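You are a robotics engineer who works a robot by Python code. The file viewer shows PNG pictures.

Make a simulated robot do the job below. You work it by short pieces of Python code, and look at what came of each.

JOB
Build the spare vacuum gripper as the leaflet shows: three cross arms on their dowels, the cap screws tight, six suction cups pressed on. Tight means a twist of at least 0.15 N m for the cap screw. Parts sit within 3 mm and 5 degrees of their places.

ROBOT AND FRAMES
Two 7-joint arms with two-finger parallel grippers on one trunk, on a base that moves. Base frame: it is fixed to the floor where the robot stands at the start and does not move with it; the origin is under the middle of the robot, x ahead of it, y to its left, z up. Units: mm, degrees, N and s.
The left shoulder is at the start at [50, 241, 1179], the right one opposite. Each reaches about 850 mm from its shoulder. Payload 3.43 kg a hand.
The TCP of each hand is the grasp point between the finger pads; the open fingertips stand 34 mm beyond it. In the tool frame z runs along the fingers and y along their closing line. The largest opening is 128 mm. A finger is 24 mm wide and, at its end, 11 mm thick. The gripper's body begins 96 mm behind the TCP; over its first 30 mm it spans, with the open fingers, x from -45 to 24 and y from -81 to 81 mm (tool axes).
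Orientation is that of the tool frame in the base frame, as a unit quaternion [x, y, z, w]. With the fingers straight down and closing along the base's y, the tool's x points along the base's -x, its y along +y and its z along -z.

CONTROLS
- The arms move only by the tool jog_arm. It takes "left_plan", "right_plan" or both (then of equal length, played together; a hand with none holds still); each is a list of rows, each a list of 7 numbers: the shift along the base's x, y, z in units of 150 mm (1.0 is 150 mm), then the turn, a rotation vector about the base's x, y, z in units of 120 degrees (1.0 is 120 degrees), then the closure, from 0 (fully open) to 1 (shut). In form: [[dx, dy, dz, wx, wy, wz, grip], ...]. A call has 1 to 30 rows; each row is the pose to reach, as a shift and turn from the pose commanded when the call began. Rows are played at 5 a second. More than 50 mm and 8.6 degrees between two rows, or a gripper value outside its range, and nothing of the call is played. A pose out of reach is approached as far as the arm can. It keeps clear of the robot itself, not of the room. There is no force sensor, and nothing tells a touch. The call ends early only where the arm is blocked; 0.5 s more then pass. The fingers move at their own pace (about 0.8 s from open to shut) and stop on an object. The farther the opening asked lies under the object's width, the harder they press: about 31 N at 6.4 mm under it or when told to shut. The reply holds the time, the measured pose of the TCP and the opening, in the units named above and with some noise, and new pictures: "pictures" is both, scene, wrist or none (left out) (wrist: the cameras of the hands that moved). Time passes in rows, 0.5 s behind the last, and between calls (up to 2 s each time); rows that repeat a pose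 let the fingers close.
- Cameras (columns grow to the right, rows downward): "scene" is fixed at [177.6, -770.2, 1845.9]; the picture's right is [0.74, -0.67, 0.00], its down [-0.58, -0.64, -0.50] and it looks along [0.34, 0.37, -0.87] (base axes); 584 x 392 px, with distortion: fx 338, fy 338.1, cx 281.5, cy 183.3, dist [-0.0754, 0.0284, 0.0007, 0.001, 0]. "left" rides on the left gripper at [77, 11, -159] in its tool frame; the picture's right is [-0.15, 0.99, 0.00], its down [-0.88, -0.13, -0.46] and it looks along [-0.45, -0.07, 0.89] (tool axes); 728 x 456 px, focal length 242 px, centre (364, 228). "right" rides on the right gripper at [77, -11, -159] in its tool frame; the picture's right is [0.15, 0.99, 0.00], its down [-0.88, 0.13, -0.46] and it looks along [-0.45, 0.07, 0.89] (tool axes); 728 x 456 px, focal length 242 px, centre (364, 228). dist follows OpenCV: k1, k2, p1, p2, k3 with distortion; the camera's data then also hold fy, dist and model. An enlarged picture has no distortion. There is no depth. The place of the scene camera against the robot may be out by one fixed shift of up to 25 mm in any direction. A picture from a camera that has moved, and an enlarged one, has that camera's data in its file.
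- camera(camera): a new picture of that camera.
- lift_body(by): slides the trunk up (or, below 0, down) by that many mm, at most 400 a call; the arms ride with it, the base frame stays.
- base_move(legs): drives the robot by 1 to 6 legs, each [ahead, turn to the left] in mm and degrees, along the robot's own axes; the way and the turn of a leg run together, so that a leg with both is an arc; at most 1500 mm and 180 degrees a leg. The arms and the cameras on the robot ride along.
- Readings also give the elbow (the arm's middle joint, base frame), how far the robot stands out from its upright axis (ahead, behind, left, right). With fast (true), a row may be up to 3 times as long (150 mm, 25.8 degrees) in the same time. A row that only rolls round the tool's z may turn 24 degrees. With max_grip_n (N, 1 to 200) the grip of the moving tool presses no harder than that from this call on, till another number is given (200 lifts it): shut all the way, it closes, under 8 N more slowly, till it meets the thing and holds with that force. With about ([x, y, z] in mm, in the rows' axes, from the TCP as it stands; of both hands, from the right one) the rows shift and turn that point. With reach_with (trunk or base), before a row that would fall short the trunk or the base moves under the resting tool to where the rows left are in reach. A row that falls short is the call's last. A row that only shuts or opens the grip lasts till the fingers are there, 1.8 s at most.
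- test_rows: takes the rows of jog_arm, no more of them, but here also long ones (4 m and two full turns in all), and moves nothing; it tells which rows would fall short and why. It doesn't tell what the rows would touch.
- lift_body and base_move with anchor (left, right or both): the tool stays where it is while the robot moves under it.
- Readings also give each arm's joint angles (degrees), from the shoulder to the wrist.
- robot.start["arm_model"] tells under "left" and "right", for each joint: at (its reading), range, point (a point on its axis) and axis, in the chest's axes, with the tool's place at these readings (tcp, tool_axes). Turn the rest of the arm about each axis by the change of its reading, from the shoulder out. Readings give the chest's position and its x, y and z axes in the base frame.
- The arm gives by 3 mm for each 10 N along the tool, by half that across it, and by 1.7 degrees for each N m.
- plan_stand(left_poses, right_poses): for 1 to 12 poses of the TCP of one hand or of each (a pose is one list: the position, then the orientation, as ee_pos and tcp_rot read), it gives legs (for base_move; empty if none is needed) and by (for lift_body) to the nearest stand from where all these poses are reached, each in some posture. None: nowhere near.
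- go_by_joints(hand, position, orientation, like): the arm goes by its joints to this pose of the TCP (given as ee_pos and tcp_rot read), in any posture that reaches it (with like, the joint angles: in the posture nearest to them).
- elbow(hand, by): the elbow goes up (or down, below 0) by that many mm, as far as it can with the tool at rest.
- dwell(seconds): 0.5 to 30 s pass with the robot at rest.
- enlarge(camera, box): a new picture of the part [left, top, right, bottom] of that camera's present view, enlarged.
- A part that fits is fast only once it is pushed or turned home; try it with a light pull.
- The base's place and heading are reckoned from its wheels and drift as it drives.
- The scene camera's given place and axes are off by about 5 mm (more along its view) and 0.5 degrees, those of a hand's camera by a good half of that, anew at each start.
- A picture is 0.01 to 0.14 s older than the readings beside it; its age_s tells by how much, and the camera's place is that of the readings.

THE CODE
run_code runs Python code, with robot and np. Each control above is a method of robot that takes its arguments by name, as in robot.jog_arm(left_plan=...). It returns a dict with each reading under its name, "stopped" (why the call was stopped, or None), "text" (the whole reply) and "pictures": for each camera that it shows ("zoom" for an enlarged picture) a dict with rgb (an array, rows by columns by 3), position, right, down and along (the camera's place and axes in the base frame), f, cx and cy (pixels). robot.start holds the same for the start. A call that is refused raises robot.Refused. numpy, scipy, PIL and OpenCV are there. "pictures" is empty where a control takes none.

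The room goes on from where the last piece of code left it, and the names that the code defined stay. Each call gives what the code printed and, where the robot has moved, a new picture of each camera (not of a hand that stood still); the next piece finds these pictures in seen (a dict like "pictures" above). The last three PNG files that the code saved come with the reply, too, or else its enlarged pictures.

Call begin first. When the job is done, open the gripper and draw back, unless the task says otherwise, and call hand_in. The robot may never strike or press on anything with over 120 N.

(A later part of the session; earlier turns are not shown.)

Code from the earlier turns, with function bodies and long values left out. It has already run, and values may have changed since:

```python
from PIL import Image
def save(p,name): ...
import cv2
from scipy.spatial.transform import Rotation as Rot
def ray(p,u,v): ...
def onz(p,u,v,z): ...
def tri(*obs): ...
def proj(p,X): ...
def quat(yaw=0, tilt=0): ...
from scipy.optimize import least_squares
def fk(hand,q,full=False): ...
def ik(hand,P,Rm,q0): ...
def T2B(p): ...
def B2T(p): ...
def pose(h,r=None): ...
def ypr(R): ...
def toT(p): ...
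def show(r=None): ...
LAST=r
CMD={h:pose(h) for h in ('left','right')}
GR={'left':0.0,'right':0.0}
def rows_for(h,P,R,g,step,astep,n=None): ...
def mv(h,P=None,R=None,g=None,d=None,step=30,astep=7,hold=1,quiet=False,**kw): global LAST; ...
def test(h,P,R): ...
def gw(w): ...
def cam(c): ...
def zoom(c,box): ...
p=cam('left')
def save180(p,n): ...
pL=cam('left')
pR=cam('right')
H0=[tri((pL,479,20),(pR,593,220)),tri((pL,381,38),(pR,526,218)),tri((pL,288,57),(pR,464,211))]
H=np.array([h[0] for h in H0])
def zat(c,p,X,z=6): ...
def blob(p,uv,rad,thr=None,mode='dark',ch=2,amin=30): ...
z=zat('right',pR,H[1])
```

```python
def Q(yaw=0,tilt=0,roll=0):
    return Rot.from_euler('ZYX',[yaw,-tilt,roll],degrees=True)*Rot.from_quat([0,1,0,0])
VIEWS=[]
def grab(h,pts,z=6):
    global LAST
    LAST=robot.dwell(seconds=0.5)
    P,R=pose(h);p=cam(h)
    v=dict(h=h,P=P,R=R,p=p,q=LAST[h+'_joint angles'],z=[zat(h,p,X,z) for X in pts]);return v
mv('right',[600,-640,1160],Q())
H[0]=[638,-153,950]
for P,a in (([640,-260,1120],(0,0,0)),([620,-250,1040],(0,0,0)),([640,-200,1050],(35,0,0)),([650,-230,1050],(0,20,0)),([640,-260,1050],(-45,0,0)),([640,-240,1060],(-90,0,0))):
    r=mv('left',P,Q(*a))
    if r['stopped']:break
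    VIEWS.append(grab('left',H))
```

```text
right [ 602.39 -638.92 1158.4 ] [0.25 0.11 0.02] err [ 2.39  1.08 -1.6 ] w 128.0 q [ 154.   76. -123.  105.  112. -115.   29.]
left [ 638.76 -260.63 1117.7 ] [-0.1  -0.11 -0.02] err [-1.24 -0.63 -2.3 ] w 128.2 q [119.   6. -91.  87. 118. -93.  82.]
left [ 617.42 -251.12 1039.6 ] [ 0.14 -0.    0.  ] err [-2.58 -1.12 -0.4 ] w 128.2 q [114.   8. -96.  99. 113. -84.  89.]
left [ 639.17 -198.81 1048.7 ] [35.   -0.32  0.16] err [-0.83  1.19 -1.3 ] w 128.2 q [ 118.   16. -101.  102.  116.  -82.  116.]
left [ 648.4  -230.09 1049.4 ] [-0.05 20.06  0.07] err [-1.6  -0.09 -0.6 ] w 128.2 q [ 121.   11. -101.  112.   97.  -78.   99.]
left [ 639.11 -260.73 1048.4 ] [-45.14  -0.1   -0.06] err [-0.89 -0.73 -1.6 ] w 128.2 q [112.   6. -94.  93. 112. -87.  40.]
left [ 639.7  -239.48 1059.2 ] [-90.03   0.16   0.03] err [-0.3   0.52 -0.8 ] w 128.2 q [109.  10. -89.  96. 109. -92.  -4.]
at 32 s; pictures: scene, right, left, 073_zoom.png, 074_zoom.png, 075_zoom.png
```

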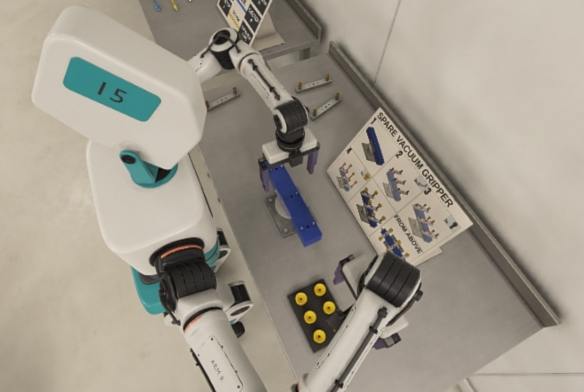

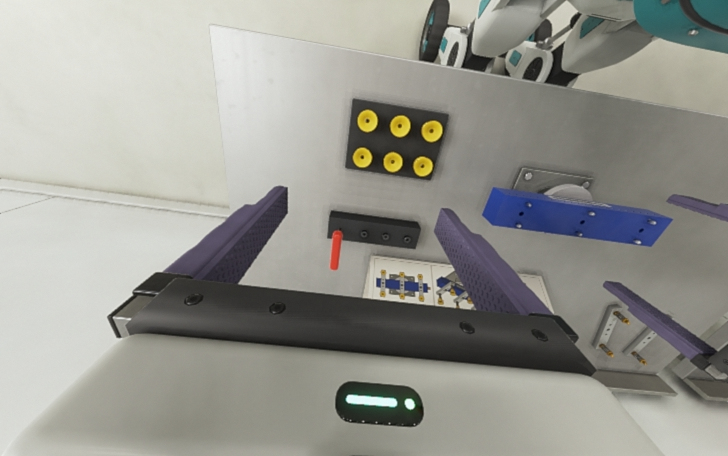

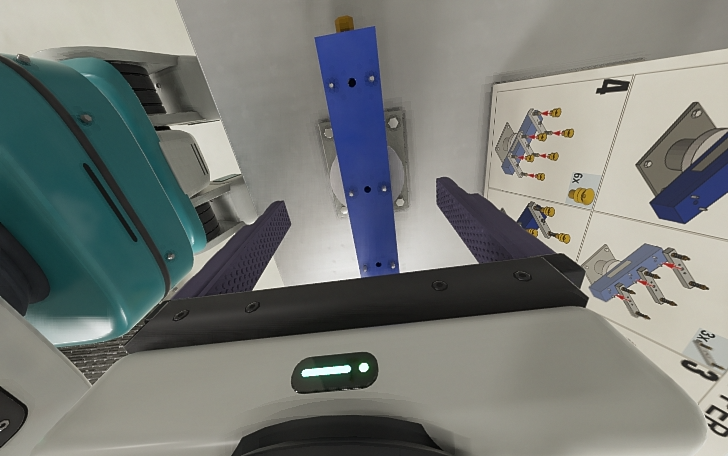

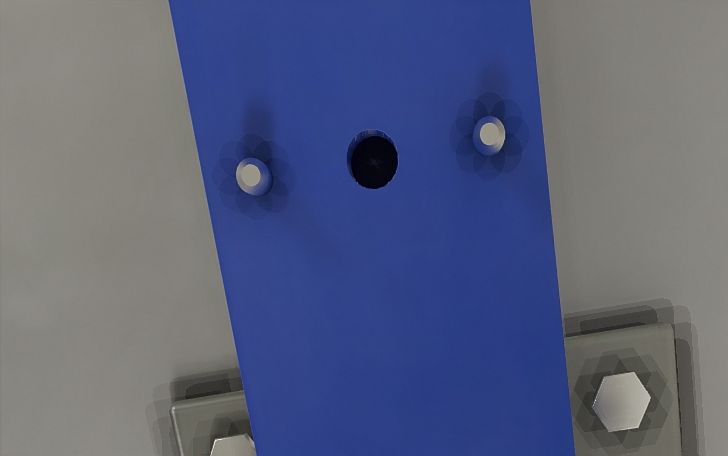

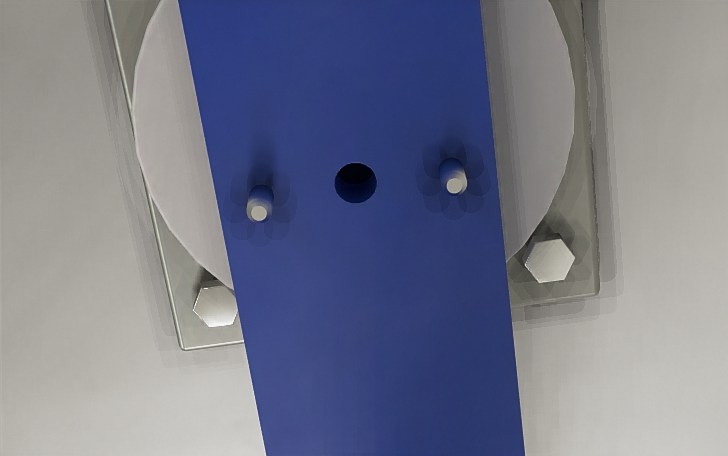

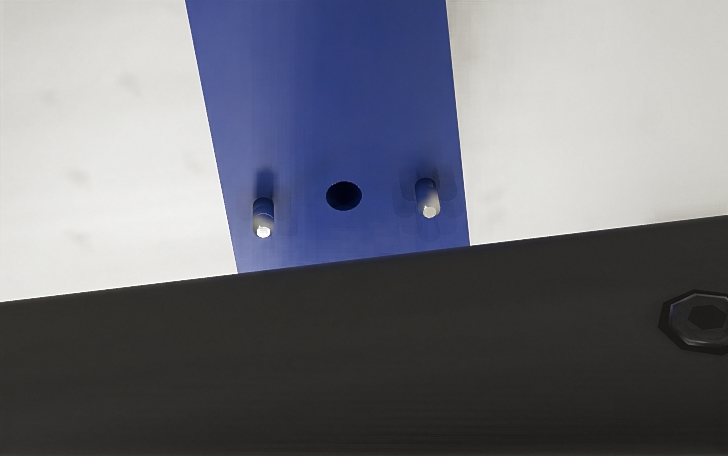

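```python
for P,a in (([630,-250,1050],(-135,0,0)),([620,-250,1050],(-180,0,0)),([620,-240,1050],(-180,-20,0)),([640,-260,1040],(-90,0,15)),([640,-260,1040],(-20,5,-20))):
    r=mv('left',P,Q(*a))
    if r['stopped']:break
    VIEWS.append(grab('left',H)); print('   after dwell',VIEWS[-1]['P']-np.array(P))
mv('left',[620,120,1120],Q())
for P,a in (([640,-270,1120],(0,0,0)),([620,-280,1040],(0,0,0)),([640,-320,1050],(-35,0,0)),([650,-290,1050],(0,20,0)),([640,-260,1050],(45,0,0)),([640,-280,1060],(90,0,0)),([630,-270,1050],(135,0,0)),([620,-270,1050],(180,0,0)),([620,-280,1050],(180,-20,0)),([640,-260,1040],(90,0,-15)),([640,-260,1040],(20,5,20))):
    r=mv('right',P,Q(*a))
    if r['stopped']:break
    VIEWS.append(grab('right',H)); print('   after dwell',VIEWS[-1]['P']-np.array(P))
save(VIEWS[-1]['z'][1],'a.png')
```

```text
left [ 628.93 -251.55 1048.3 ] [-135.09   -0.2     0.16] err [-1.07 -1.55 -1.7 ] w 128.2 q [104.   8. -86.  97. 105. -94. -46.]
   after dwell [-0.75 -1.55 -1.4 ]
left [ 618.91 -250.84 1047.8 ] [179.67  -0.11  -0.02] err [-1.09 -0.84 -2.2 ] w 128.2 q [102.   8. -83.  99. 103. -97. -88.]
   after dwell [-0.96 -0.59 -2.3 ]
left [ 617.84 -240.88 1048.7 ] [179.69 -20.03  -0.23] err [-2.16 -0.88 -1.3 ] w 128.2 q [107.   9. -86. 115.  89. -94. -75.]
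   after dwell [-1.71 -0.94 -1.2 ]
left [ 638.76 -260.32 1039.6 ] [-89.94   0.08  14.98] err [-1.24 -0.32 -0.4 ] w 128.2 q [105.   6. -87. 105.  91. -93.   9.]
   after dwell [-1.27 -0.22 -0.4 ]
left [ 639.2 -260.7 1039.6] [-19.98   5.13 -19.96] err [-0.8 -0.7 -0.4] w 128.2 q [ 96.  21. -81. 105. 102. -79.  64.]
   after dwell [-1.02 -0.66 -0.5 ]
left [ 619.86  118.64 1119.3 ] [ 0.01 -0.11 -0.02] err [-0.14 -1.36 -0.7 ] w 128.2 q [ 108.   69.  -76.  113.  109. -115.   49.]
right [ 640.14 -270.6  1119.2 ] [0.14 0.11 0.02] err [ 0.14 -0.6  -0.8 ] w 128.0 q [ 135.   20. -110.  100.  131.  -82.   70.]
   after dwell [ 0.21 -0.47 -0.7 ]
right [ 619.9  -278.83 1037.9 ] [0.25 0.11 0.02] err [-0.1   1.17 -2.1 ] w 128.0 q [ 131.   21. -116.  113.  124.  -70.   76.]
   after dwell [ 1.23  0.34 -0.8 ]
right [ 641.43 -319.65 1050.6 ] [-35.29  -0.1    0.2 ] err [1.43 0.35 0.6 ] w 128.0 q [ 137.   25. -123.  112.  127.  -69.  102.]
   after dwell [1.27 0.51 0.6 ]
right [ 650.41 -289.33 1050.1 ] [ 0.09 20.19 -0.05] err [0.41 0.67 0.1 ] w 128.0 q [ 141.   21. -121.  123.  106.  -60.   90.]
   after dwell [ 0.44  0.58 -0.  ]
right [ 641.23 -259.19 1047.4 ] [44.91  0.03  0.11] err [ 1.23  0.81 -2.6 ] w 128.0 q [ 126.   19. -110.  105.  122.  -76.   31.]
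   after dwell [ 1.39  0.65 -2.6 ]
right [ 641.12 -278.7  1060.7 ] [90.38  0.39  0.14] err [1.12 1.3  0.7 ] w 128.0 q [ 121.   24. -103.  107.  118.  -83.  -13.]
   after dwell [1.15 1.52 0.5 ]
right [ 631.2  -268.06 1048.9 ] [135.27   0.14   0.22] err [ 1.2   1.94 -1.1 ] w 128.0 q [116.  23. -98. 108. 114. -85. -53.]
   after dwell [ 1.11  1.9  -1.2 ]
right [ 621.74 -269.07 1049.7 ] [-179.86    0.32    0.17] err [ 1.74  0.93 -0.3 ] w 128.0 q [112.  24. -93. 110. 111. -89. -95.]
   after dwell [ 1.75  1.25 -0.5 ]
right [ 620.54 -278.52 1050.3 ] [179.82 -19.93  -0.19] err [0.54 1.48 0.3 ] w 128.0 q [118.  26. -96. 127.  94. -84. -79.]
   after dwell [0.44 1.45 0.7 ]
right [ 640.16 -259.12 1040.3 ] [ 89.91   0.01 -14.89] err [0.16 0.88 0.3 ] w 128.0 q [118.  22. -99. 118.  99. -81.   4.]
   after dwell [0.16 0.88 0.2 ]
right [ 640.22 -258.36 1040.5 ] [19.91  4.84 19.98] err [0.22 1.64 0.5 ] w 128.0 q [112.  36. -99. 113. 116. -68.  52.]
   after dwell [0.19 1.42 0.4 ]
at 76 s; pictures: scene, right, left, a.png
```

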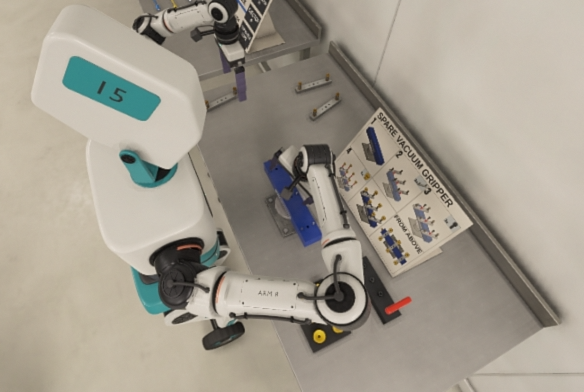

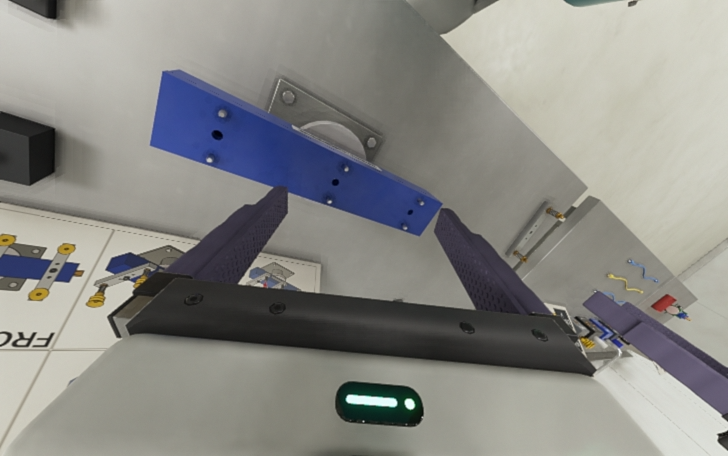

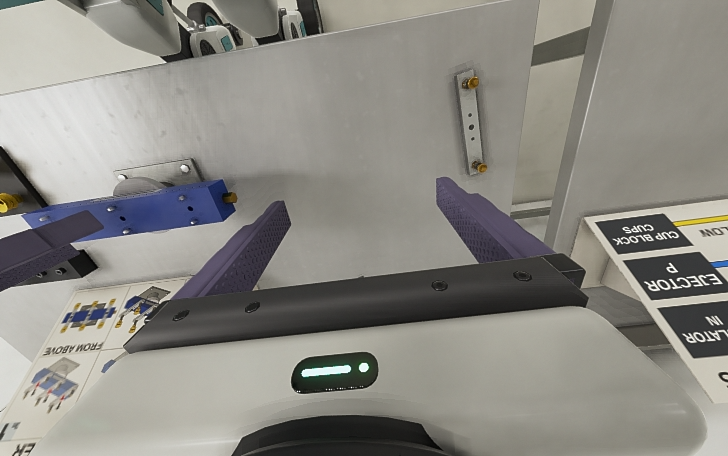

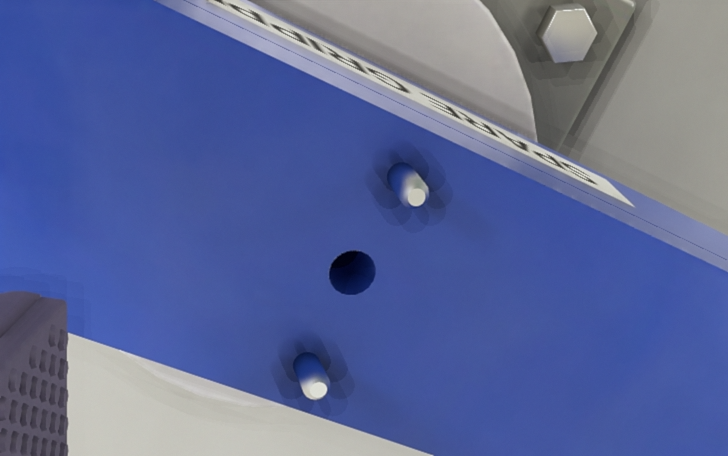

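```python
def hole(p,uv,rad=110,fr=0.78):
    im=np.asarray(p['rgb']).astype(np.float32);g=cv2.GaussianBlur(im[...,2],(0,0),0.9)
    u,v=int(uv[0]),int(uv[1]);x0,y0=max(0,u-rad),max(0,v-rad);sub=g[y0:v+rad,x0:u+rad];si=im[y0:v+rad,x0:u+rad]
    bl=(si[...,2]-si[...,0])>40
    if bl.mean()<0.2: return None
    bg=np.median(sub[bl]);m=(sub<bg*0.45).astype('uint8');n,lab,st,ce=cv2.connectedComponentsWithStats(m)
    c=[i for i in range(1,n) if st[i,4]>40 and st[i,0]>0 and st[i,1]>0 and st[i,0]+st[i,2]<sub.shape[1] and st[i,1]+st[i,3]<sub.shape[0]]
    if not c: return None
    i=max(c,key=lambda i:st[i,4]);c0=ce[i]+[x0,y0]
    # radial edge search from outside
    from scipy.ndimage import map_coordinates
    for it in range(2):
        pts=[]
        rmax=max(st[i,2],st[i,3])*0.5+16
        for a in np.linspace(0,2*np.pi,72,endpoint=False):
            rr=np.arange(3,rmax,0.25);x=c0[0]+rr*np.cos(a);y=c0[1]+rr*np.sin(a)
            pr=map_coordinates(g,[y,x],order=1,mode='nearest');gr=np.gradient(pr)
            b=np.median(pr[-16:]);k=np.where(pr<b*0.85)[0]
            if len(k)==0: continue
            k=k[-1];lo=max(0,k-12);kk=lo+np.argmax(gr[lo:k+5]);pts.append((x[kk],y[kk]))
        pts=np.array(pts,np.float32)
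        if len(pts)<20: return None
        keep=np.ones(len(pts),bool)
        for j in range(5):
            e=cv2.fitEllipse(pts[keep]);an=np.radians(e[2]);d=pts-e[0]
            xx=d@[np.cos(an),np.sin(an)]/(e[1][0]/2);yy=d@[-np.sin(an),np.cos(an)]/(e[1][1]/2)
            res=(np.hypot(xx,yy)-1)*np.mean(e[1])/2;keep=np.abs(res)<max(0.6,2*np.median(np.abs(res)))
        c0=np.array(e[0])
    return e
tiles=[];OBS=[]
for k,v in enumerate(VIEWS):
    for j,z in enumerate(v['z']):
        e=hole(z,proj(z,H[j])) if z is not None else None
        t=np.zeros((100,100,3),'uint8')
        if e is not None:
            im=np.asarray(z['rgb']).astype('uint8').copy();cv2.ellipse(im,e,(255,255,0),1)
            t=cv2.getRectSubPix(im,(100,100),e[0]);OBS.append((k,j,np.array(e[0]),e))
        cv2.putText(t,f'{k},{j}',(2,12),0,0.4,(255,255,255));tiles.append(t)
def sheet(tiles,n,name):
    tiles=list(tiles)
    while len(tiles)%n: tiles.append(np.zeros_like(tiles[0]))
    Image.fromarray(np.vstack([np.hstack(tiles[i:i+n]) for i in range(0,len(tiles),n)])).save(name)
sheet(tiles,9,'a.png')
for v in VIEWS: print(v['h'],v['R'].inv().apply(v['p']['position']-v['P']), v['R'].inv().apply(v['p']['along']).round(4).tolist())
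```

```text
left [  77.37   10.85 -158.6 ] [-0.4505, -0.0696, 0.8901]
left [  75.41   11.6  -158.  ] [-0.4495, -0.0679, 0.8907]
left [  78.84   10.4  -157.83] [-0.4507, -0.0657, 0.8902]
left [  76.96    9.94 -158.39] [-0.4493, -0.0685, 0.8908]
left [  75.89   10.27 -158.68] [-0.4514, -0.0682, 0.8896]
left [  75.94   10.62 -157.91] [-0.45, -0.0688, 0.8904]
left [  76.81   12.86 -158.42] [-0.4486, -0.0669, 0.8913]
left [  76.17   13.16 -157.95] [-0.4485, -0.0663, 0.8913]
left [  77.37   11.14 -158.91] [-0.4497, -0.0657, 0.8908]
left [  74.72   12.27 -157.88] [-0.4493, -0.0674, 0.8908]
left [  77.03   11.23 -157.6 ] [-0.4512, -0.067, 0.8899]
right [  75.16   -9.36 -159.95] [-0.4511, 0.0675, 0.89]
right [  76.    -11.32 -159.55] [-0.4503, 0.0683, 0.8903]
right [  77.24  -11.31 -157.6 ] [-0.451, 0.0659, 0.8901]
right [  76.58  -12.33 -158.29] [-0.4503, 0.0675, 0.8903]
right [  76.74  -12.39 -160.12] [-0.4526, 0.067, 0.8892]
right [  77.76  -11.25 -158.33] [-0.4505, 0.0663, 0.8902]
right [  78.53  -11.18 -158.93] [-0.452, 0.0668, 0.8895]
right [  77.7   -11.77 -159.61] [-0.4497, 0.0663, 0.8906]
right [  78.17  -11.34 -157.65] [-0.4517, 0.0691, 0.8895]
right [  76.35  -12.25 -158.28] [-0.4509, 0.0648, 0.8902]
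right [  75.15  -14.25 -160.17] [-0.452, 0.0682, 0.8894]
at 76 s; pictures: a.png
```

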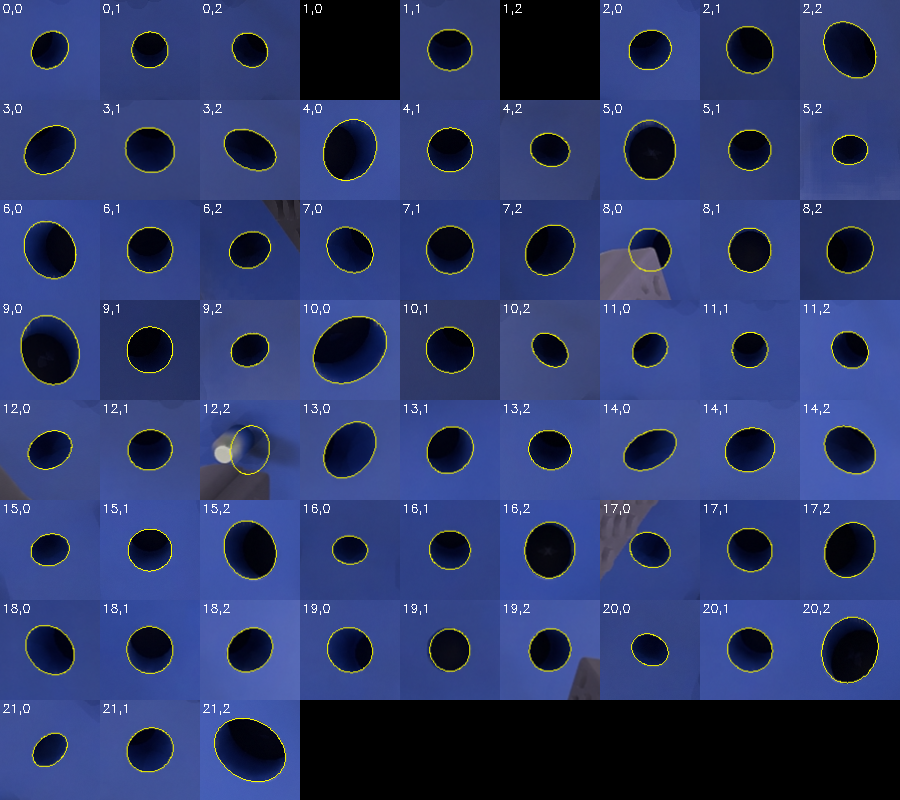

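```python
OBS=[o for o in OBS if (o[0],o[1]) not in ((8,0),(12,2))]
cmds=[([640,-260,1120],(0,0,0)),([620,-250,1040],(0,0,0)),([640,-200,1050],(35,0,0)),([650,-230,1050],(0,20,0)),([640,-260,1050],(-45,0,0)),([640,-240,1060],(-90,0,0)),([630,-250,1050],(-135,0,0)),([620,-250,1050],(-180,0,0)),([620,-240,1050],(-180,-20,0)),([640,-260,1040],(-90,0,15)),([640,-260,1040],(-20,5,-20)),([640,-270,1120],(0,0,0)),([620,-280,1040],(0,0,0)),([640,-320,1050],(-35,0,0)),([650,-290,1050],(0,20,0)),([640,-260,1050],(45,0,0)),([640,-280,1060],(90,0,0)),([630,-270,1050],(135,0,0)),([620,-270,1050],(180,0,0)),([620,-280,1050],(180,-20,0)),([640,-260,1040],(90,0,-15)),([640,-260,1040],(20,5,20))]
for v,c in zip(VIEWS,cmds): v['Pc']=np.array(c[0],float);v['Rc']=Q(*c[1])
def camR(p): return Rot.from_matrix(np.array([p['right'],p['down'],p['along']]).T)
NOM={}
for h,s in (('left',1),('right',-1)):
    vs=[v for v in VIEWS if v['h']==h]
    NOM[h]=(np.array([77,11*s,-159.]),Rot.concatenate([v['R'].inv()*camR(v['p']) for v in vs]).mean())
def toolpose(v,src):
    t,r=NOM[v['h']]
    if src=='ee': return v['P'],v['R']
    if src=='cmd': return v['Pc'],v['Rc']
    R=camR(v['p'])*r.inv();return v['p']['position']-R.apply(t),R
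def fit(src,ff=False):
    def f(x):
        Hs=x[:9].reshape(3,3);out=[]
        for k,j,uv,e in OBS:
            v=VIEWS[k];i=9 if v['h']=='left' else 15
            P,R=toolpose(v,src);t,r=NOM[v['h']]
            C=P+R.apply(t+x[i:i+3]);Rc=R*r*Rot.from_rotvec(np.radians(x[i+3:i+6]))
            d=Rc.inv().apply(Hs[j]-C);z=v['z'][j];f_=z['f']*(1+(x[21+(i==15)]/100 if ff else 0))
            out+=list((np.array([z['cx'],z['cy']])+f_*d[:2]/d[2]-uv)*d[2]/z['f'])
        return np.r_[out,x[21:]*1e-3]
    s=least_squares(f,np.r_[H.ravel(),np.zeros(14)])
    print(src,'rms',np.sqrt(np.mean(s.fun[:-2]**2)).round(3),'\n',s.x[:9].reshape(3,3),s.x[9:15],s.x[15:21],s.x[21:]);return s
for src in ('ee','pic','cmd'): s=fit(src); s=fit(src,True)
```

```text
ee rms 0.504 
 [[ 643.62 -144.04  943.21]
 [ 644.33 -255.48  942.71]
 [ 644.95 -366.71  943.  ]] [-1.16  3.93 -4.28 -0.24  0.01 -0.27] [ 5.16 -4.72 -0.21 -0.25  0.68  0.1 ] [0. 0.]
ee rms 0.502 
 [[ 643.61 -144.12  943.36]
 [ 644.33 -255.48  942.74]
 [ 644.93 -366.72  943.12]] [-1.8   3.96 -2.7  -0.28 -0.01 -0.27] [ 5.23 -4.69 -0.47 -0.24  0.68  0.1 ] [-0.7   0.09]
pic rms 0.721 
 [[ 644.43 -146.34  943.4 ]
 [ 644.57 -256.24  944.2 ]
 [ 644.91 -366.03  944.14]] [-2.8   1.78 -2.9  -0.03  0.25 -0.05] [ 2.39  3.79  1.44  0.41 -0.72 -0.1 ] [0. 0.]
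pic rms 0.717 
 [[ 644.41 -146.23  943.28]
 [ 644.56 -256.25  944.19]
 [ 644.94 -365.98  944.08]] [-1.94  1.67 -5.13  0.03  0.29 -0.05] [ 1.87  3.75  2.72  0.39 -0.7  -0.1 ] [ 0.97 -0.55]
cmd rms 0.819 
 [[ 645.98 -142.71  942.31]
 [ 644.98 -255.66  941.31]
 [ 643.61 -369.03  940.77]] [ 0.64  3.76 -5.42 -0.41 -0.12  0.77] [ 7.7  -3.87 -2.77 -0.52  0.15  0.97] [0. 0.]
cmd rms 0.759 
 [[ 645.89 -143.1   943.52]
 [ 644.94 -255.66  941.56]
 [ 643.39 -369.01  941.85]] [-3.21  3.76  3.63 -0.65 -0.24  0.75] [ 5.9  -3.47  0.41 -0.54  0.12  1.  ] [-4.11 -1.58]
at 76 s; pictures: none, as the robot has not moved
```

```python
def BA(wp=(0.65,0.35,0.0),sp=0.5,sr=0.08,extra=None,verbose=True):
    n=len(VIEWS);base=[]
    for v in VIEWS:
        ps=[toolpose(v,s) for s in ('ee','pic','cmd')]
        base.append((sum(w*p[0] for w,p in zip(wp,ps)),Rot.concatenate([p[1] for p in ps]).mean(weights=np.array(wp)+1e-9)))
    def f(x):
        Hs=x[:9].reshape(3,3);out=[];e_=x[21:].reshape(n,6);cs=[]
        for k,v in enumerate(VIEWS):
            i=9 if v['h']=='left' else 15;t,r=NOM[v['h']]
            P=base[k][0]+e_[k,:3];R=Rot.from_rotvec(np.radians(e_[k,3:]))*base[k][1]
            cs.append((P+R.apply(t+x[i:i+3]),(R*r*Rot.from_rotvec(np.radians(x[i+3:i+6]))).as_matrix()))
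        for k,j,uv,e in OBS:
            C,M=cs[k];d=M.T@(Hs[j]-C);z=VIEWS[k]['z'][j]
            out+=list((np.array([z['cx']-0.5,z['cy']-0.5])+z['f']*d[:2]/d[2]-uv)/0.4)
        ex=extra(x) if extra else []
        return np.r_[out,(e_/[sp,sp,sp,sr,sr,sr]).ravel(),x[9:21]/([2.5]*3+[0.3]*3+[2.5]*3+[0.3]*3),ex]
    s=least_squares(f,np.r_[H.ravel(),np.zeros(12+6*n)])
    e_=s.x[21:].reshape(n,6);cov=np.linalg.inv(s.jac.T@s.jac)
    print(wp,'cost',round(s.cost,1),'pix',(0.4*np.sqrt(np.mean(s.fun[:2*len(OBS)]**2))).round(2),'e',e_.std(0).round(3).tolist())
    if verbose: print(s.x[:9].reshape(3,3),'\n',s.x[9:15],s.x[15:21],'\nsd',np.sqrt(np.diag(cov))[:21])
    return s
for wp in ((1,0,0),(0.65,0.35,0),(0.5,0.5,0),(0.5,0.25,0.25),(0,1,0)): s=BA(wp,verbose=wp==(0.65,0.35,0))
mv('right',[600,-480,1130],Q(),g=1.0,hold=3)
mv('left',g=1.0,hold=3)
FZ={h:zoom(h,[304,170,425,246]) for h in ('left','right')}
save(FZ['left'],'a.png');save(FZ['right'],'b.png')
```

```text
(1, 0, 0) cost 48.3 pix 0.11 e [0.443, 0.524, 0.434, 0.04, 0.021, 0.064]
(0.65, 0.35, 0) cost 28.5 pix 0.1 e [0.35, 0.369, 0.312, 0.028, 0.017, 0.05]
[[ 643.87 -145.35  943.42]
 [ 644.33 -255.76  943.54]
 [ 644.79 -366.11  943.55]] 
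 [-2.18  2.47 -2.88 -0.11  0.18 -0.12] [ 3.82 -0.81  0.99  0.06  0.02  0.03] 
sd [0.29 0.42 0.78 0.15 0.12 0.76 0.27 0.39 0.77 0.46 0.36 0.78 0.08 0.08 0.11 0.46 0.34 0.77 0.08 0.07 0.11]
(0.5, 0.5, 0) cost 27.9 pix 0.09 e [0.384, 0.365, 0.296, 0.026, 0.018, 0.046]
(0.5, 0.25, 0.25) cost 19.0 pix 0.08 e [0.207, 0.338, 0.249, 0.023, 0.01, 0.038]
(0, 1, 0) cost 60.1 pix 0.09 e [0.694, 0.608, 0.421, 0.04, 0.034, 0.046]
right [ 600.24 -477.41 1129.8 ] [0.25 0.1  0.13] err [ 0.24  2.59 -0.2 ] w 0.2 q [ 132.   61. -101.  118.  120. -103.   59.]
left [ 618.93  117.6  1120.1 ] [ 0.01 -0.13  0.1 ] err [-1.07 -2.4   0.1 ] w 0.2 q [ 108.   70.  -76.  113.  109. -115.   49.]
at 80 s; pictures: scene, right, left, a.png, b.png
```

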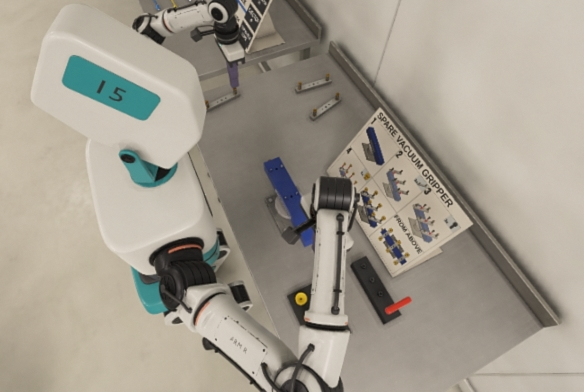

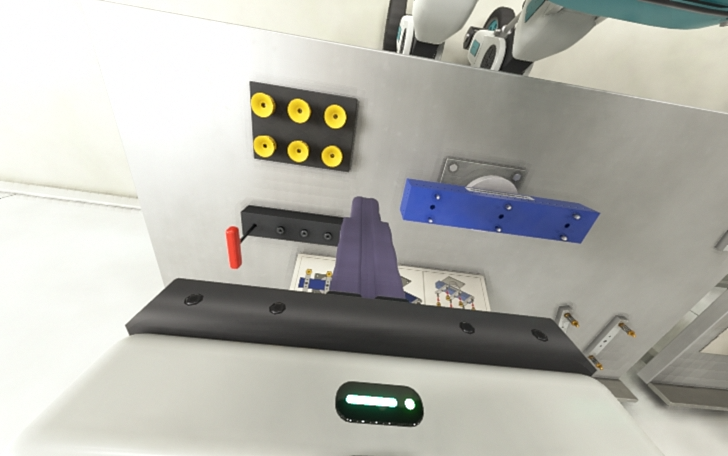

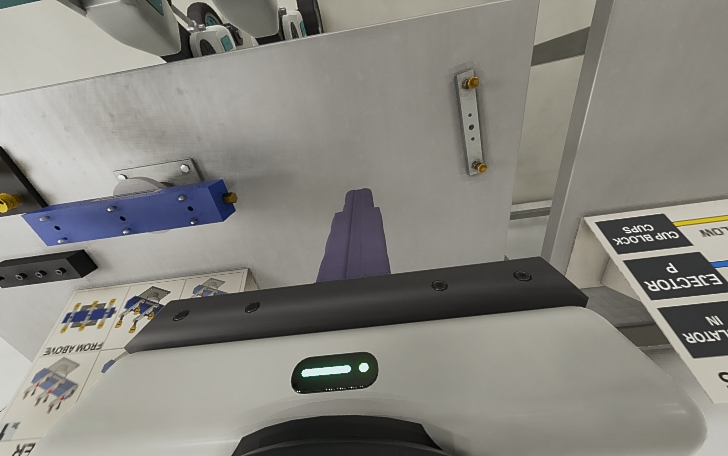

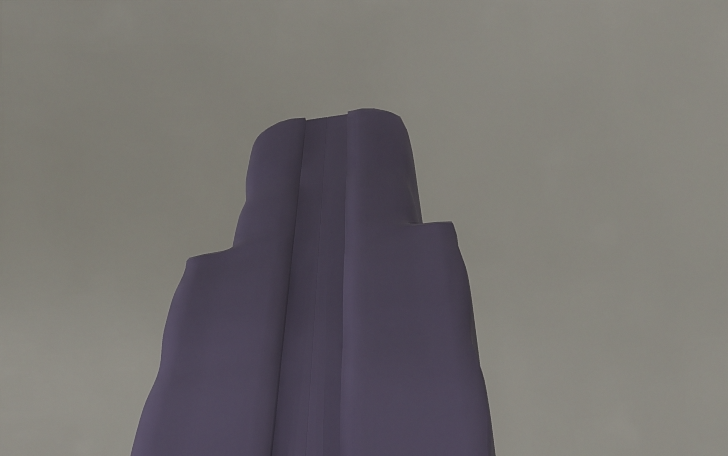

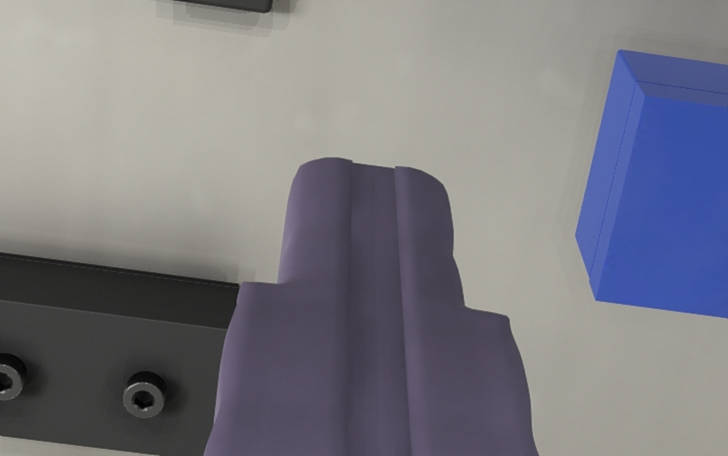

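```python
for h in ('left','right'):
    vs=[v for v in VIEWS if v['h']==h]
    off=np.mean([0.6*v['P']+0.4*toolpose(v,'pic')[0]-v['Pc'] for v in vs],0)
    ro=Rot.concatenate([v['R']*v['Rc'].inv() for v in vs]).mean()
    print(h,off,np.degrees(ro.as_rotvec()), np.std([v['P']-v['Pc'] for v in vs],0),np.std([toolpose(v,'pic')[0]-v['Pc'] for v in vs],0),np.degrees(np.std([(v['R']*v['Rc'].inv()).as_rotvec() for v in vs],0)))
    for v in vs: v['Pc']=v['Pc']+off
    CMD[h]=(CMD[h][0]+off,CMD[h][1])
for wp in ((0,0,1),(0.2,0.1,0.7),(0.35,0.25,0.4),(0.4,0.3,0.3)): s=BA(wp,sp=0.3,sr=0.06,verbose=True)
def mounts(x):
    return {h:(NOM[h][0]+x[i:i+3],NOM[h][1]*Rot.from_rotvec(np.radians(x[i+3:i+6]))) for h,i in (('left',9),('right',15))}
MT=mounts(s.x)
def toolcam(h,z):
    t,r=MT[h];M=r.as_matrix();q=dict(z);q.update(position=t,right=M[:,0],down=M[:,1],along=M[:,2],cx=z['cx']-0.5,cy=z['cy']-0.5);return q
for h,uv in (('left',(326,117)),('right',(374,165))):
    c=toolcam(h,FZ[h]);print(h,onz(c,*uv,34))
```

```text
left [-1.14 -0.89 -1.56] [-0.01  0.02 -0.01] [0.8  1.06 0.63] [0.79 1.01 0.63] [0.1  0.14 0.1 ]
right [ 1.31  0.8  -0.32] [0.04 0.05 0.03] [0.54 0.65 0.95] [0.7  0.92 0.59] [0.16 0.14 0.15]
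(0, 0, 1) cost 105.7 pix 0.18 e [0.404, 0.452, 0.421, 0.048, 0.029, 0.065]
[[ 644.27 -145.5   944.28]
 [ 644.51 -255.78  944.16]
 [ 644.73 -366.16  944.01]] 
 [-1.98  3.04 -3.31 -0.16  0.14  0.04] [ 3.9  -1.12  0.36  0.02 -0.01  0.15] 
sd [0.21 0.28 0.49 0.09 0.08 0.48 0.2  0.25 0.49 0.36 0.29 0.52 0.07 0.06 0.09 0.35 0.27 0.52 0.06 0.06 0.09]
(0.2, 0.1, 0.7) cost 56.8 pix 0.13 e [0.33, 0.321, 0.276, 0.034, 0.024, 0.045]
[[ 644.13 -145.41  944.  ]
 [ 644.45 -255.77  943.96]
 [ 644.77 -366.17  943.86]] 
 [-2.02  2.87 -3.25 -0.15  0.16 -0.02] [ 3.89 -1.05  0.48  0.03  0.    0.1 ] 
sd [0.21 0.28 0.49 0.09 0.08 0.48 0.2  0.25 0.49 0.36 0.29 0.52 0.07 0.06 0.09 0.35 0.27 0.52 0.06 0.06 0.09]
(0.35, 0.25, 0.4) cost 38.4 pix 0.11 e [0.303, 0.254, 0.198, 0.025, 0.022, 0.033]
[[ 644.03 -145.4   943.72]
 [ 644.43 -255.79  943.76]
 [ 644.82 -366.19  943.71]] 
 [-2.07  2.68 -3.14 -0.13  0.17 -0.07] [ 3.87 -0.93  0.68  0.05  0.01  0.06] 
sd [0.21 0.28 0.49 0.09 0.08 0.48 0.2  0.25 0.49 0.36 0.29 0.52 0.07 0.06 0.09 0.35 0.27 0.52 0.06 0.06 0.09]
(0.4, 0.3, 0.3) cost 38.5 pix 0.11 e [0.305, 0.257, 0.196, 0.024, 0.023, 0.033]
[[ 644.   -145.39  943.63]
 [ 644.42 -255.8   943.69]
 [ 644.84 -366.2   943.65]] 
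 [-2.09  2.62 -3.1  -0.13  0.18 -0.09] [ 3.86 -0.89  0.75  0.05  0.01  0.05] 
sd [0.21 0.28 0.49 0.09 0.08 0.48 0.2  0.25 0.49 0.36 0.29 0.52 0.07 0.06 0.09 0.35 0.27 0.52 0.06 0.06 0.09]
left [11.9  -0.19 34.  ]
right [12.24  0.31 34.  ]
at 80 s; pictures: none, as the robot has not moved
```

```python
H=s.x[:9].reshape(3,3).copy()
def est(h,p,free=True):
    P,R=pose(h);t,r=NOM[h];R2=camR(p)*r.inv();P2=p['position']-R2.apply(t)
    w=(0.38,0.27,0.35) if free else (0.57,0.43,1e-9)
    return w[0]*P+w[1]*P2+w[2]*CMD[h][0],Rot.concatenate([R,R2,CMD[h][1]]).mean(weights=w)
def cal(h,p,PR):
    t,r=MT[h];P,R=PR;M=(R*r).as_matrix();q=dict(p)
    q.update(position=P+R.apply(t),right=M[:,0],down=M[:,1],along=M[:,2],cx=p['cx']-0.5,cy=p['cy']-0.5,PR=PR,h=h);return q
def look(h,free=True,wait=True):
    global LAST
    if wait: LAST=robot.dwell(seconds=0.5)
    p=cam(h);return cal(h,p,est(h,p,free))
def zc(c,X,z=6):
    p=zat(c['h'],c,X,z);return None if p is None else cal(c['h'],p,c['PR'])
def circ(X,r,n=48,R=None):
    a=np.linspace(0,2*np.pi,n);d=np.c_[r*np.cos(a),r*np.sin(a),0*a]
    return np.array(X)+(d if R is None else R.apply(d))
def draw(p,name=None,pts=(),lines=(),col=(255,0,0)):
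    im=np.asarray(p['rgb']).astype('uint8').copy()
    for X in pts:
        u=proj(p,X);cv2.drawMarker(im,(int(round(u[0])),int(round(u[1]))),col,cv2.MARKER_CROSS,9,1)
    for L in lines:
        u=np.array([proj(p,X) for X in L]);cv2.polylines(im,[(u*16).round().astype(np.int32)],False,col,1,cv2.LINE_AA,4)
    if name: Image.fromarray(im).save(name)
    return im
c=look('left');print(onz(c,471,127,872))
A0=onz(c,471,127,872)
zA0=zc(c,A0,3.5);save(zA0,'a.png')
mv('left',[A0[0]+25,A0[1],1000],Q(0,0),g=gw(100))
c=look('left');zA1=zc(c,A0,2.5);save(zA1,'b.png')
```

```text
[601.16 294.44 872.  ]
left [ 626.05  294.15 1000.1 ] [ 0.01 -0.15  0.21] err [-0.11 -0.29  0.1 ] w 100.0 q [  92.   89.  -82.  101.   92. -100.   12.]
at 83 s; pictures: scene, left, a.png, b.png
```

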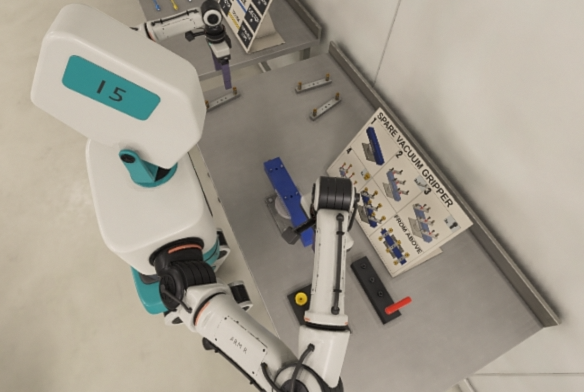

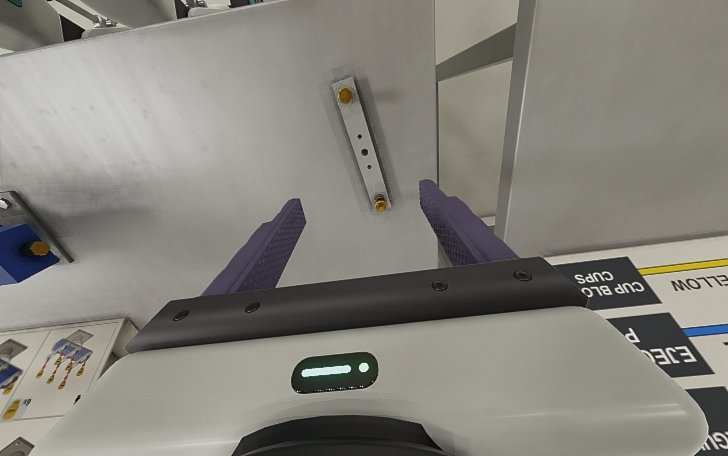

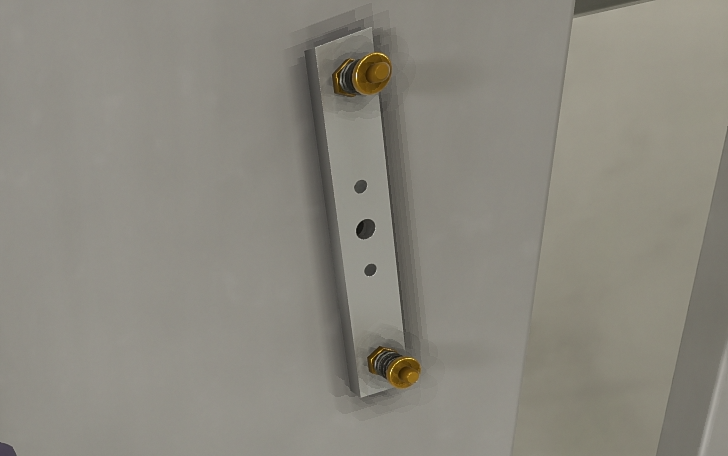

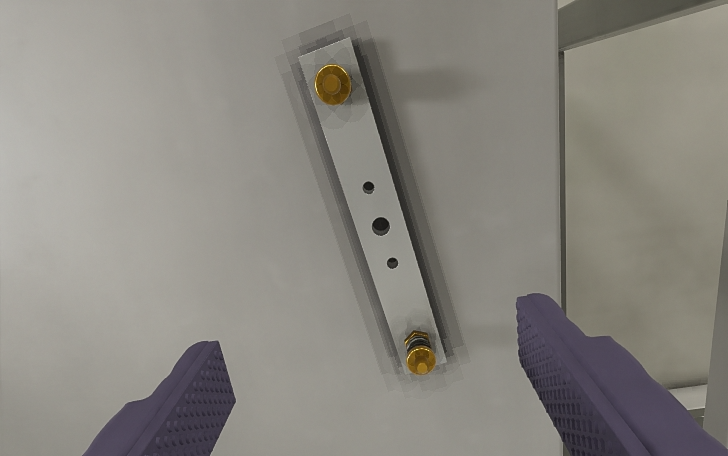

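```python
F=dict(h1=((360.5,186.5),(368.5,187.5)),hc=((365.5,229),(380.5,226.5)),h2=((370.5,269.5),(392.5,263)),tip1=((381.5,71),(331.5,84)),tip2=((412,378),(423,369)),c1=((315,47),(299,56)),c2=((372,27),(350,38)))
XA={}
for k,(a,b) in F.items():
    XA[k],e=tri((zA0,*a),(zA1,*b));print(k,XA[k],e)
d=XA['tip2']-XA['tip1'];print(np.linalg.norm(d),np.degrees(np.arctan2(d[1],d[0])),np.linalg.norm(XA['h2']-XA['h1']),np.linalg.norm(XA['c2']-XA['c1']))
z=zc(c,XA['hc']);save(z,'a.png')
# bottom corner of bar in first view, below c1
o,dd=ray(zA0,305,51);t=((XA['c1']-o)[:2]@dd[:2])/(dd[:2]@dd[:2]);print('bottom',o+t*dd)
```

```text
h1 [585.12 298.52 853.83] [0.25 0.25]
hc [603.81 301.63 854.34] [0.3 0.3]
h2 [622.45 305.08 854.23] [0.33 0.33]
tip1 [540.66 290.88 888.73] [0.43 0.43]
tip2 [667.65 313.1  888.74] [0.48 0.48]
c1 [526.88 276.49 853.03] [0.16 0.16]
c2 [523.31 299.91 854.  ] [0.39 0.39]
128.92024286708528 9.926639528130236 37.90293372683831 23.704961447689513
bottom [527.08 276.52 840.16]
at 83 s; pictures: a.png
```

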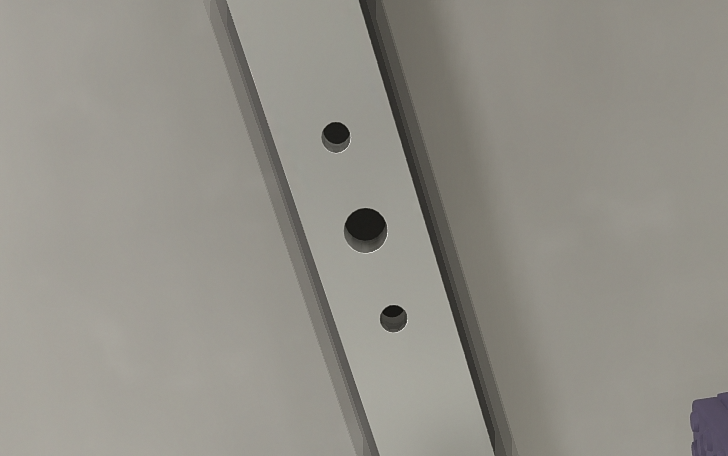

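```python
def vcam(k,j):
    v=VIEWS[k];wp=(0.4,0.3,0.3);ps=[toolpose(v,s_) for s_ in ('ee','pic','cmd')];e_=s.x[21:].reshape(-1,6)[k]
    P=sum(w*p[0] for w,p in zip(wp,ps))+e_[:3];R=Rot.from_rotvec(np.radians(e_[3:]))*Rot.concatenate([p[1] for p in ps]).mean(weights=wp)
    return cal(v['h'],v['z'][j],(P,R))
for k,j,uv,e in OBS[3:12]:
    p=vcam(k,j);pts=cv2.ellipse2Poly((int(e[0][0]*16),int(e[0][1]*16)),(int(e[1][0]*8),int(e[1][1]*8)),int(e[2]),0,360,20)/16
    print(np.mean([np.linalg.norm(onz(p,*q,H[j][2])-H[j])*2 for q in pts]).round(2),end=' ')
BY=0.21;bu_=np.array([np.cos(np.radians(BY)),np.sin(np.radians(BY)),0])
tiles=[]
for k,j in ((5,0),(5,1),(16,0),(16,2),(21,1),(10,2)):
    p=vcam(k,j);L=[]
    for sg in (-1,1):
        D=H[j]+sg*19*bu_;L+=[circ(D,2.5),circ(D+[0,0,10],1.5)]
    im=draw(p,None,lines=L,col=(255,60,60));tiles.append(cv2.getRectSubPix(im,(360,300),tuple(proj(p,H[j]+[0,0,3]))))
sheet(tiles,3,'a.png')
```

```text
8.3 8.31 8.35 8.36 8.34 8.36 8.34 8.34 8.33
at 83 s; pictures: a.png
```

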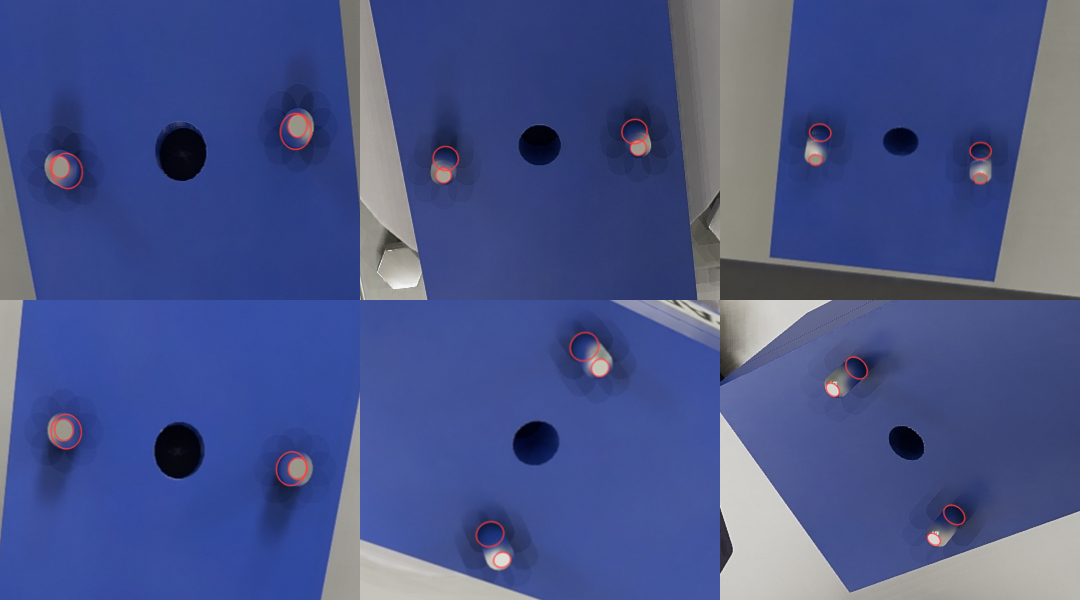

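```python
ZA=854.0
def armlines(C,yaw,R=None):
    R=Rot.from_euler('z',yaw,degrees=True) if R is None else R
    f=lambda a:np.array(C)+R.apply(np.array(a,float))
    L=[f([[-80,-12,0],[80,-12,0],[80,12,0],[-80,12,0],[-80,-12,0]]),circ(C,4.5,R=R)]
    for sg in (-1,1): L+=[circ(f([19*sg,0,0]),3,R=R),circ(f([64.5*sg,0,34.7]),2.5,R=R)]
    return L
CA=np.array([603.9,301.8,ZA]);yA=9.93
mv('left',[CA[0],CA[1],925],Q(yA),g=gw(56))
c=look('left');draw(zc(c,CA,2.2),'a.png',lines=armlines(CA,yA))
```

```text
left [605.9  302.27 925.3 ] [ 9.94  0.24 -0.1 ] err [2.   0.47 0.3 ] w 55.8 q [ 84.  94. -87. 104.  90. -86.  20.]
at 85 s; pictures: scene, left, a.png
```

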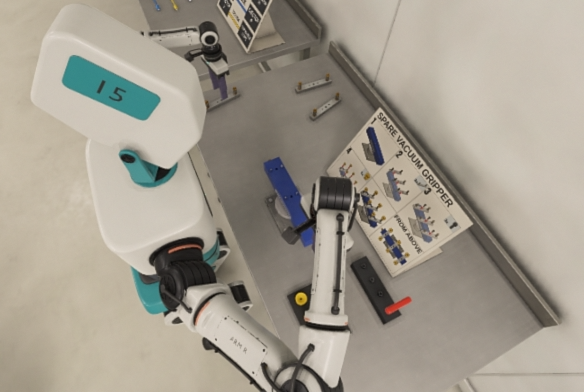

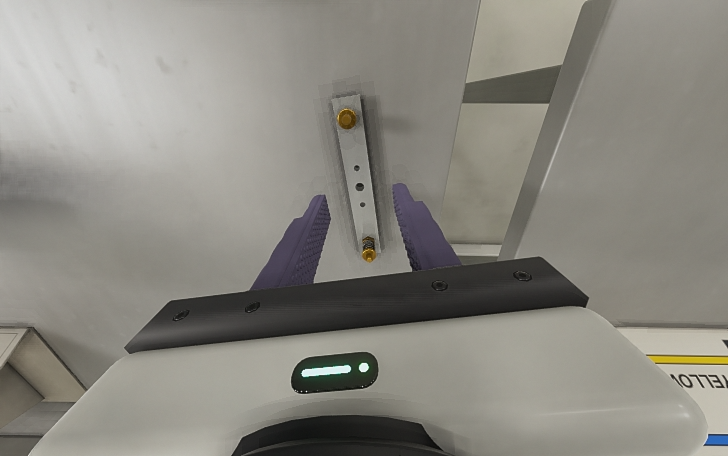

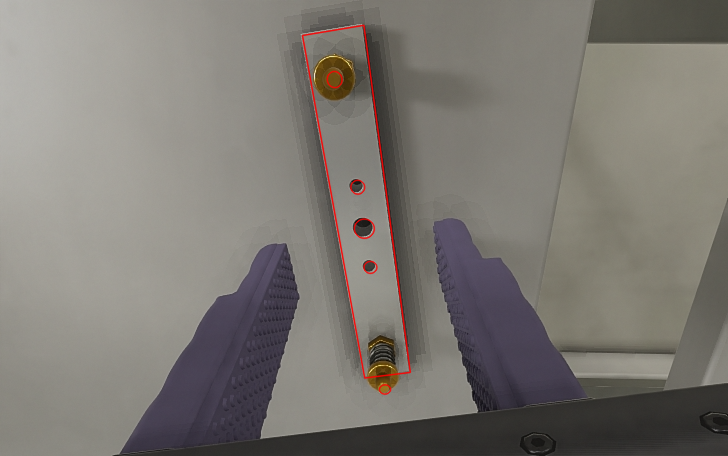

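```python
mv('left',[CA[0]-0.4,CA[1]-0.3,878],step=15)
c=look('left');print(c['PR'][0]);draw(zc(c,CA,3),'a.png',lines=armlines(CA,yA))
mv('left',g=1.0,hold=3)
mv('left',d=[0,0,40],step=10)
c=look('left');save(zc(c,CA+[0,0,40],2),'b.png')
```

```text
left [602.56 303.48 877.8 ] [9.94 0.11 0.01] err [-0.94  1.98 -0.2 ] w 55.8 q [ 79.  93. -91. 103.  88. -78.  20.]
[603.49 302.56 877.78]
left [603.48 304.21 878.1 ] [ 9.94  0.24 -0.1 ] err [-0.02  2.71  0.1 ] w 23.4 q [ 79.  93. -91. 103.  88. -78.  20.]
left [603.37 301.33 919.  ] [ 9.94  0.24 -0.1 ] err [-0.13 -0.17  1.  ] w 23.6 q [ 82.  94. -86. 104.  89. -85.  20.]
at 90 s; pictures: scene, left, a.png, b.png
```

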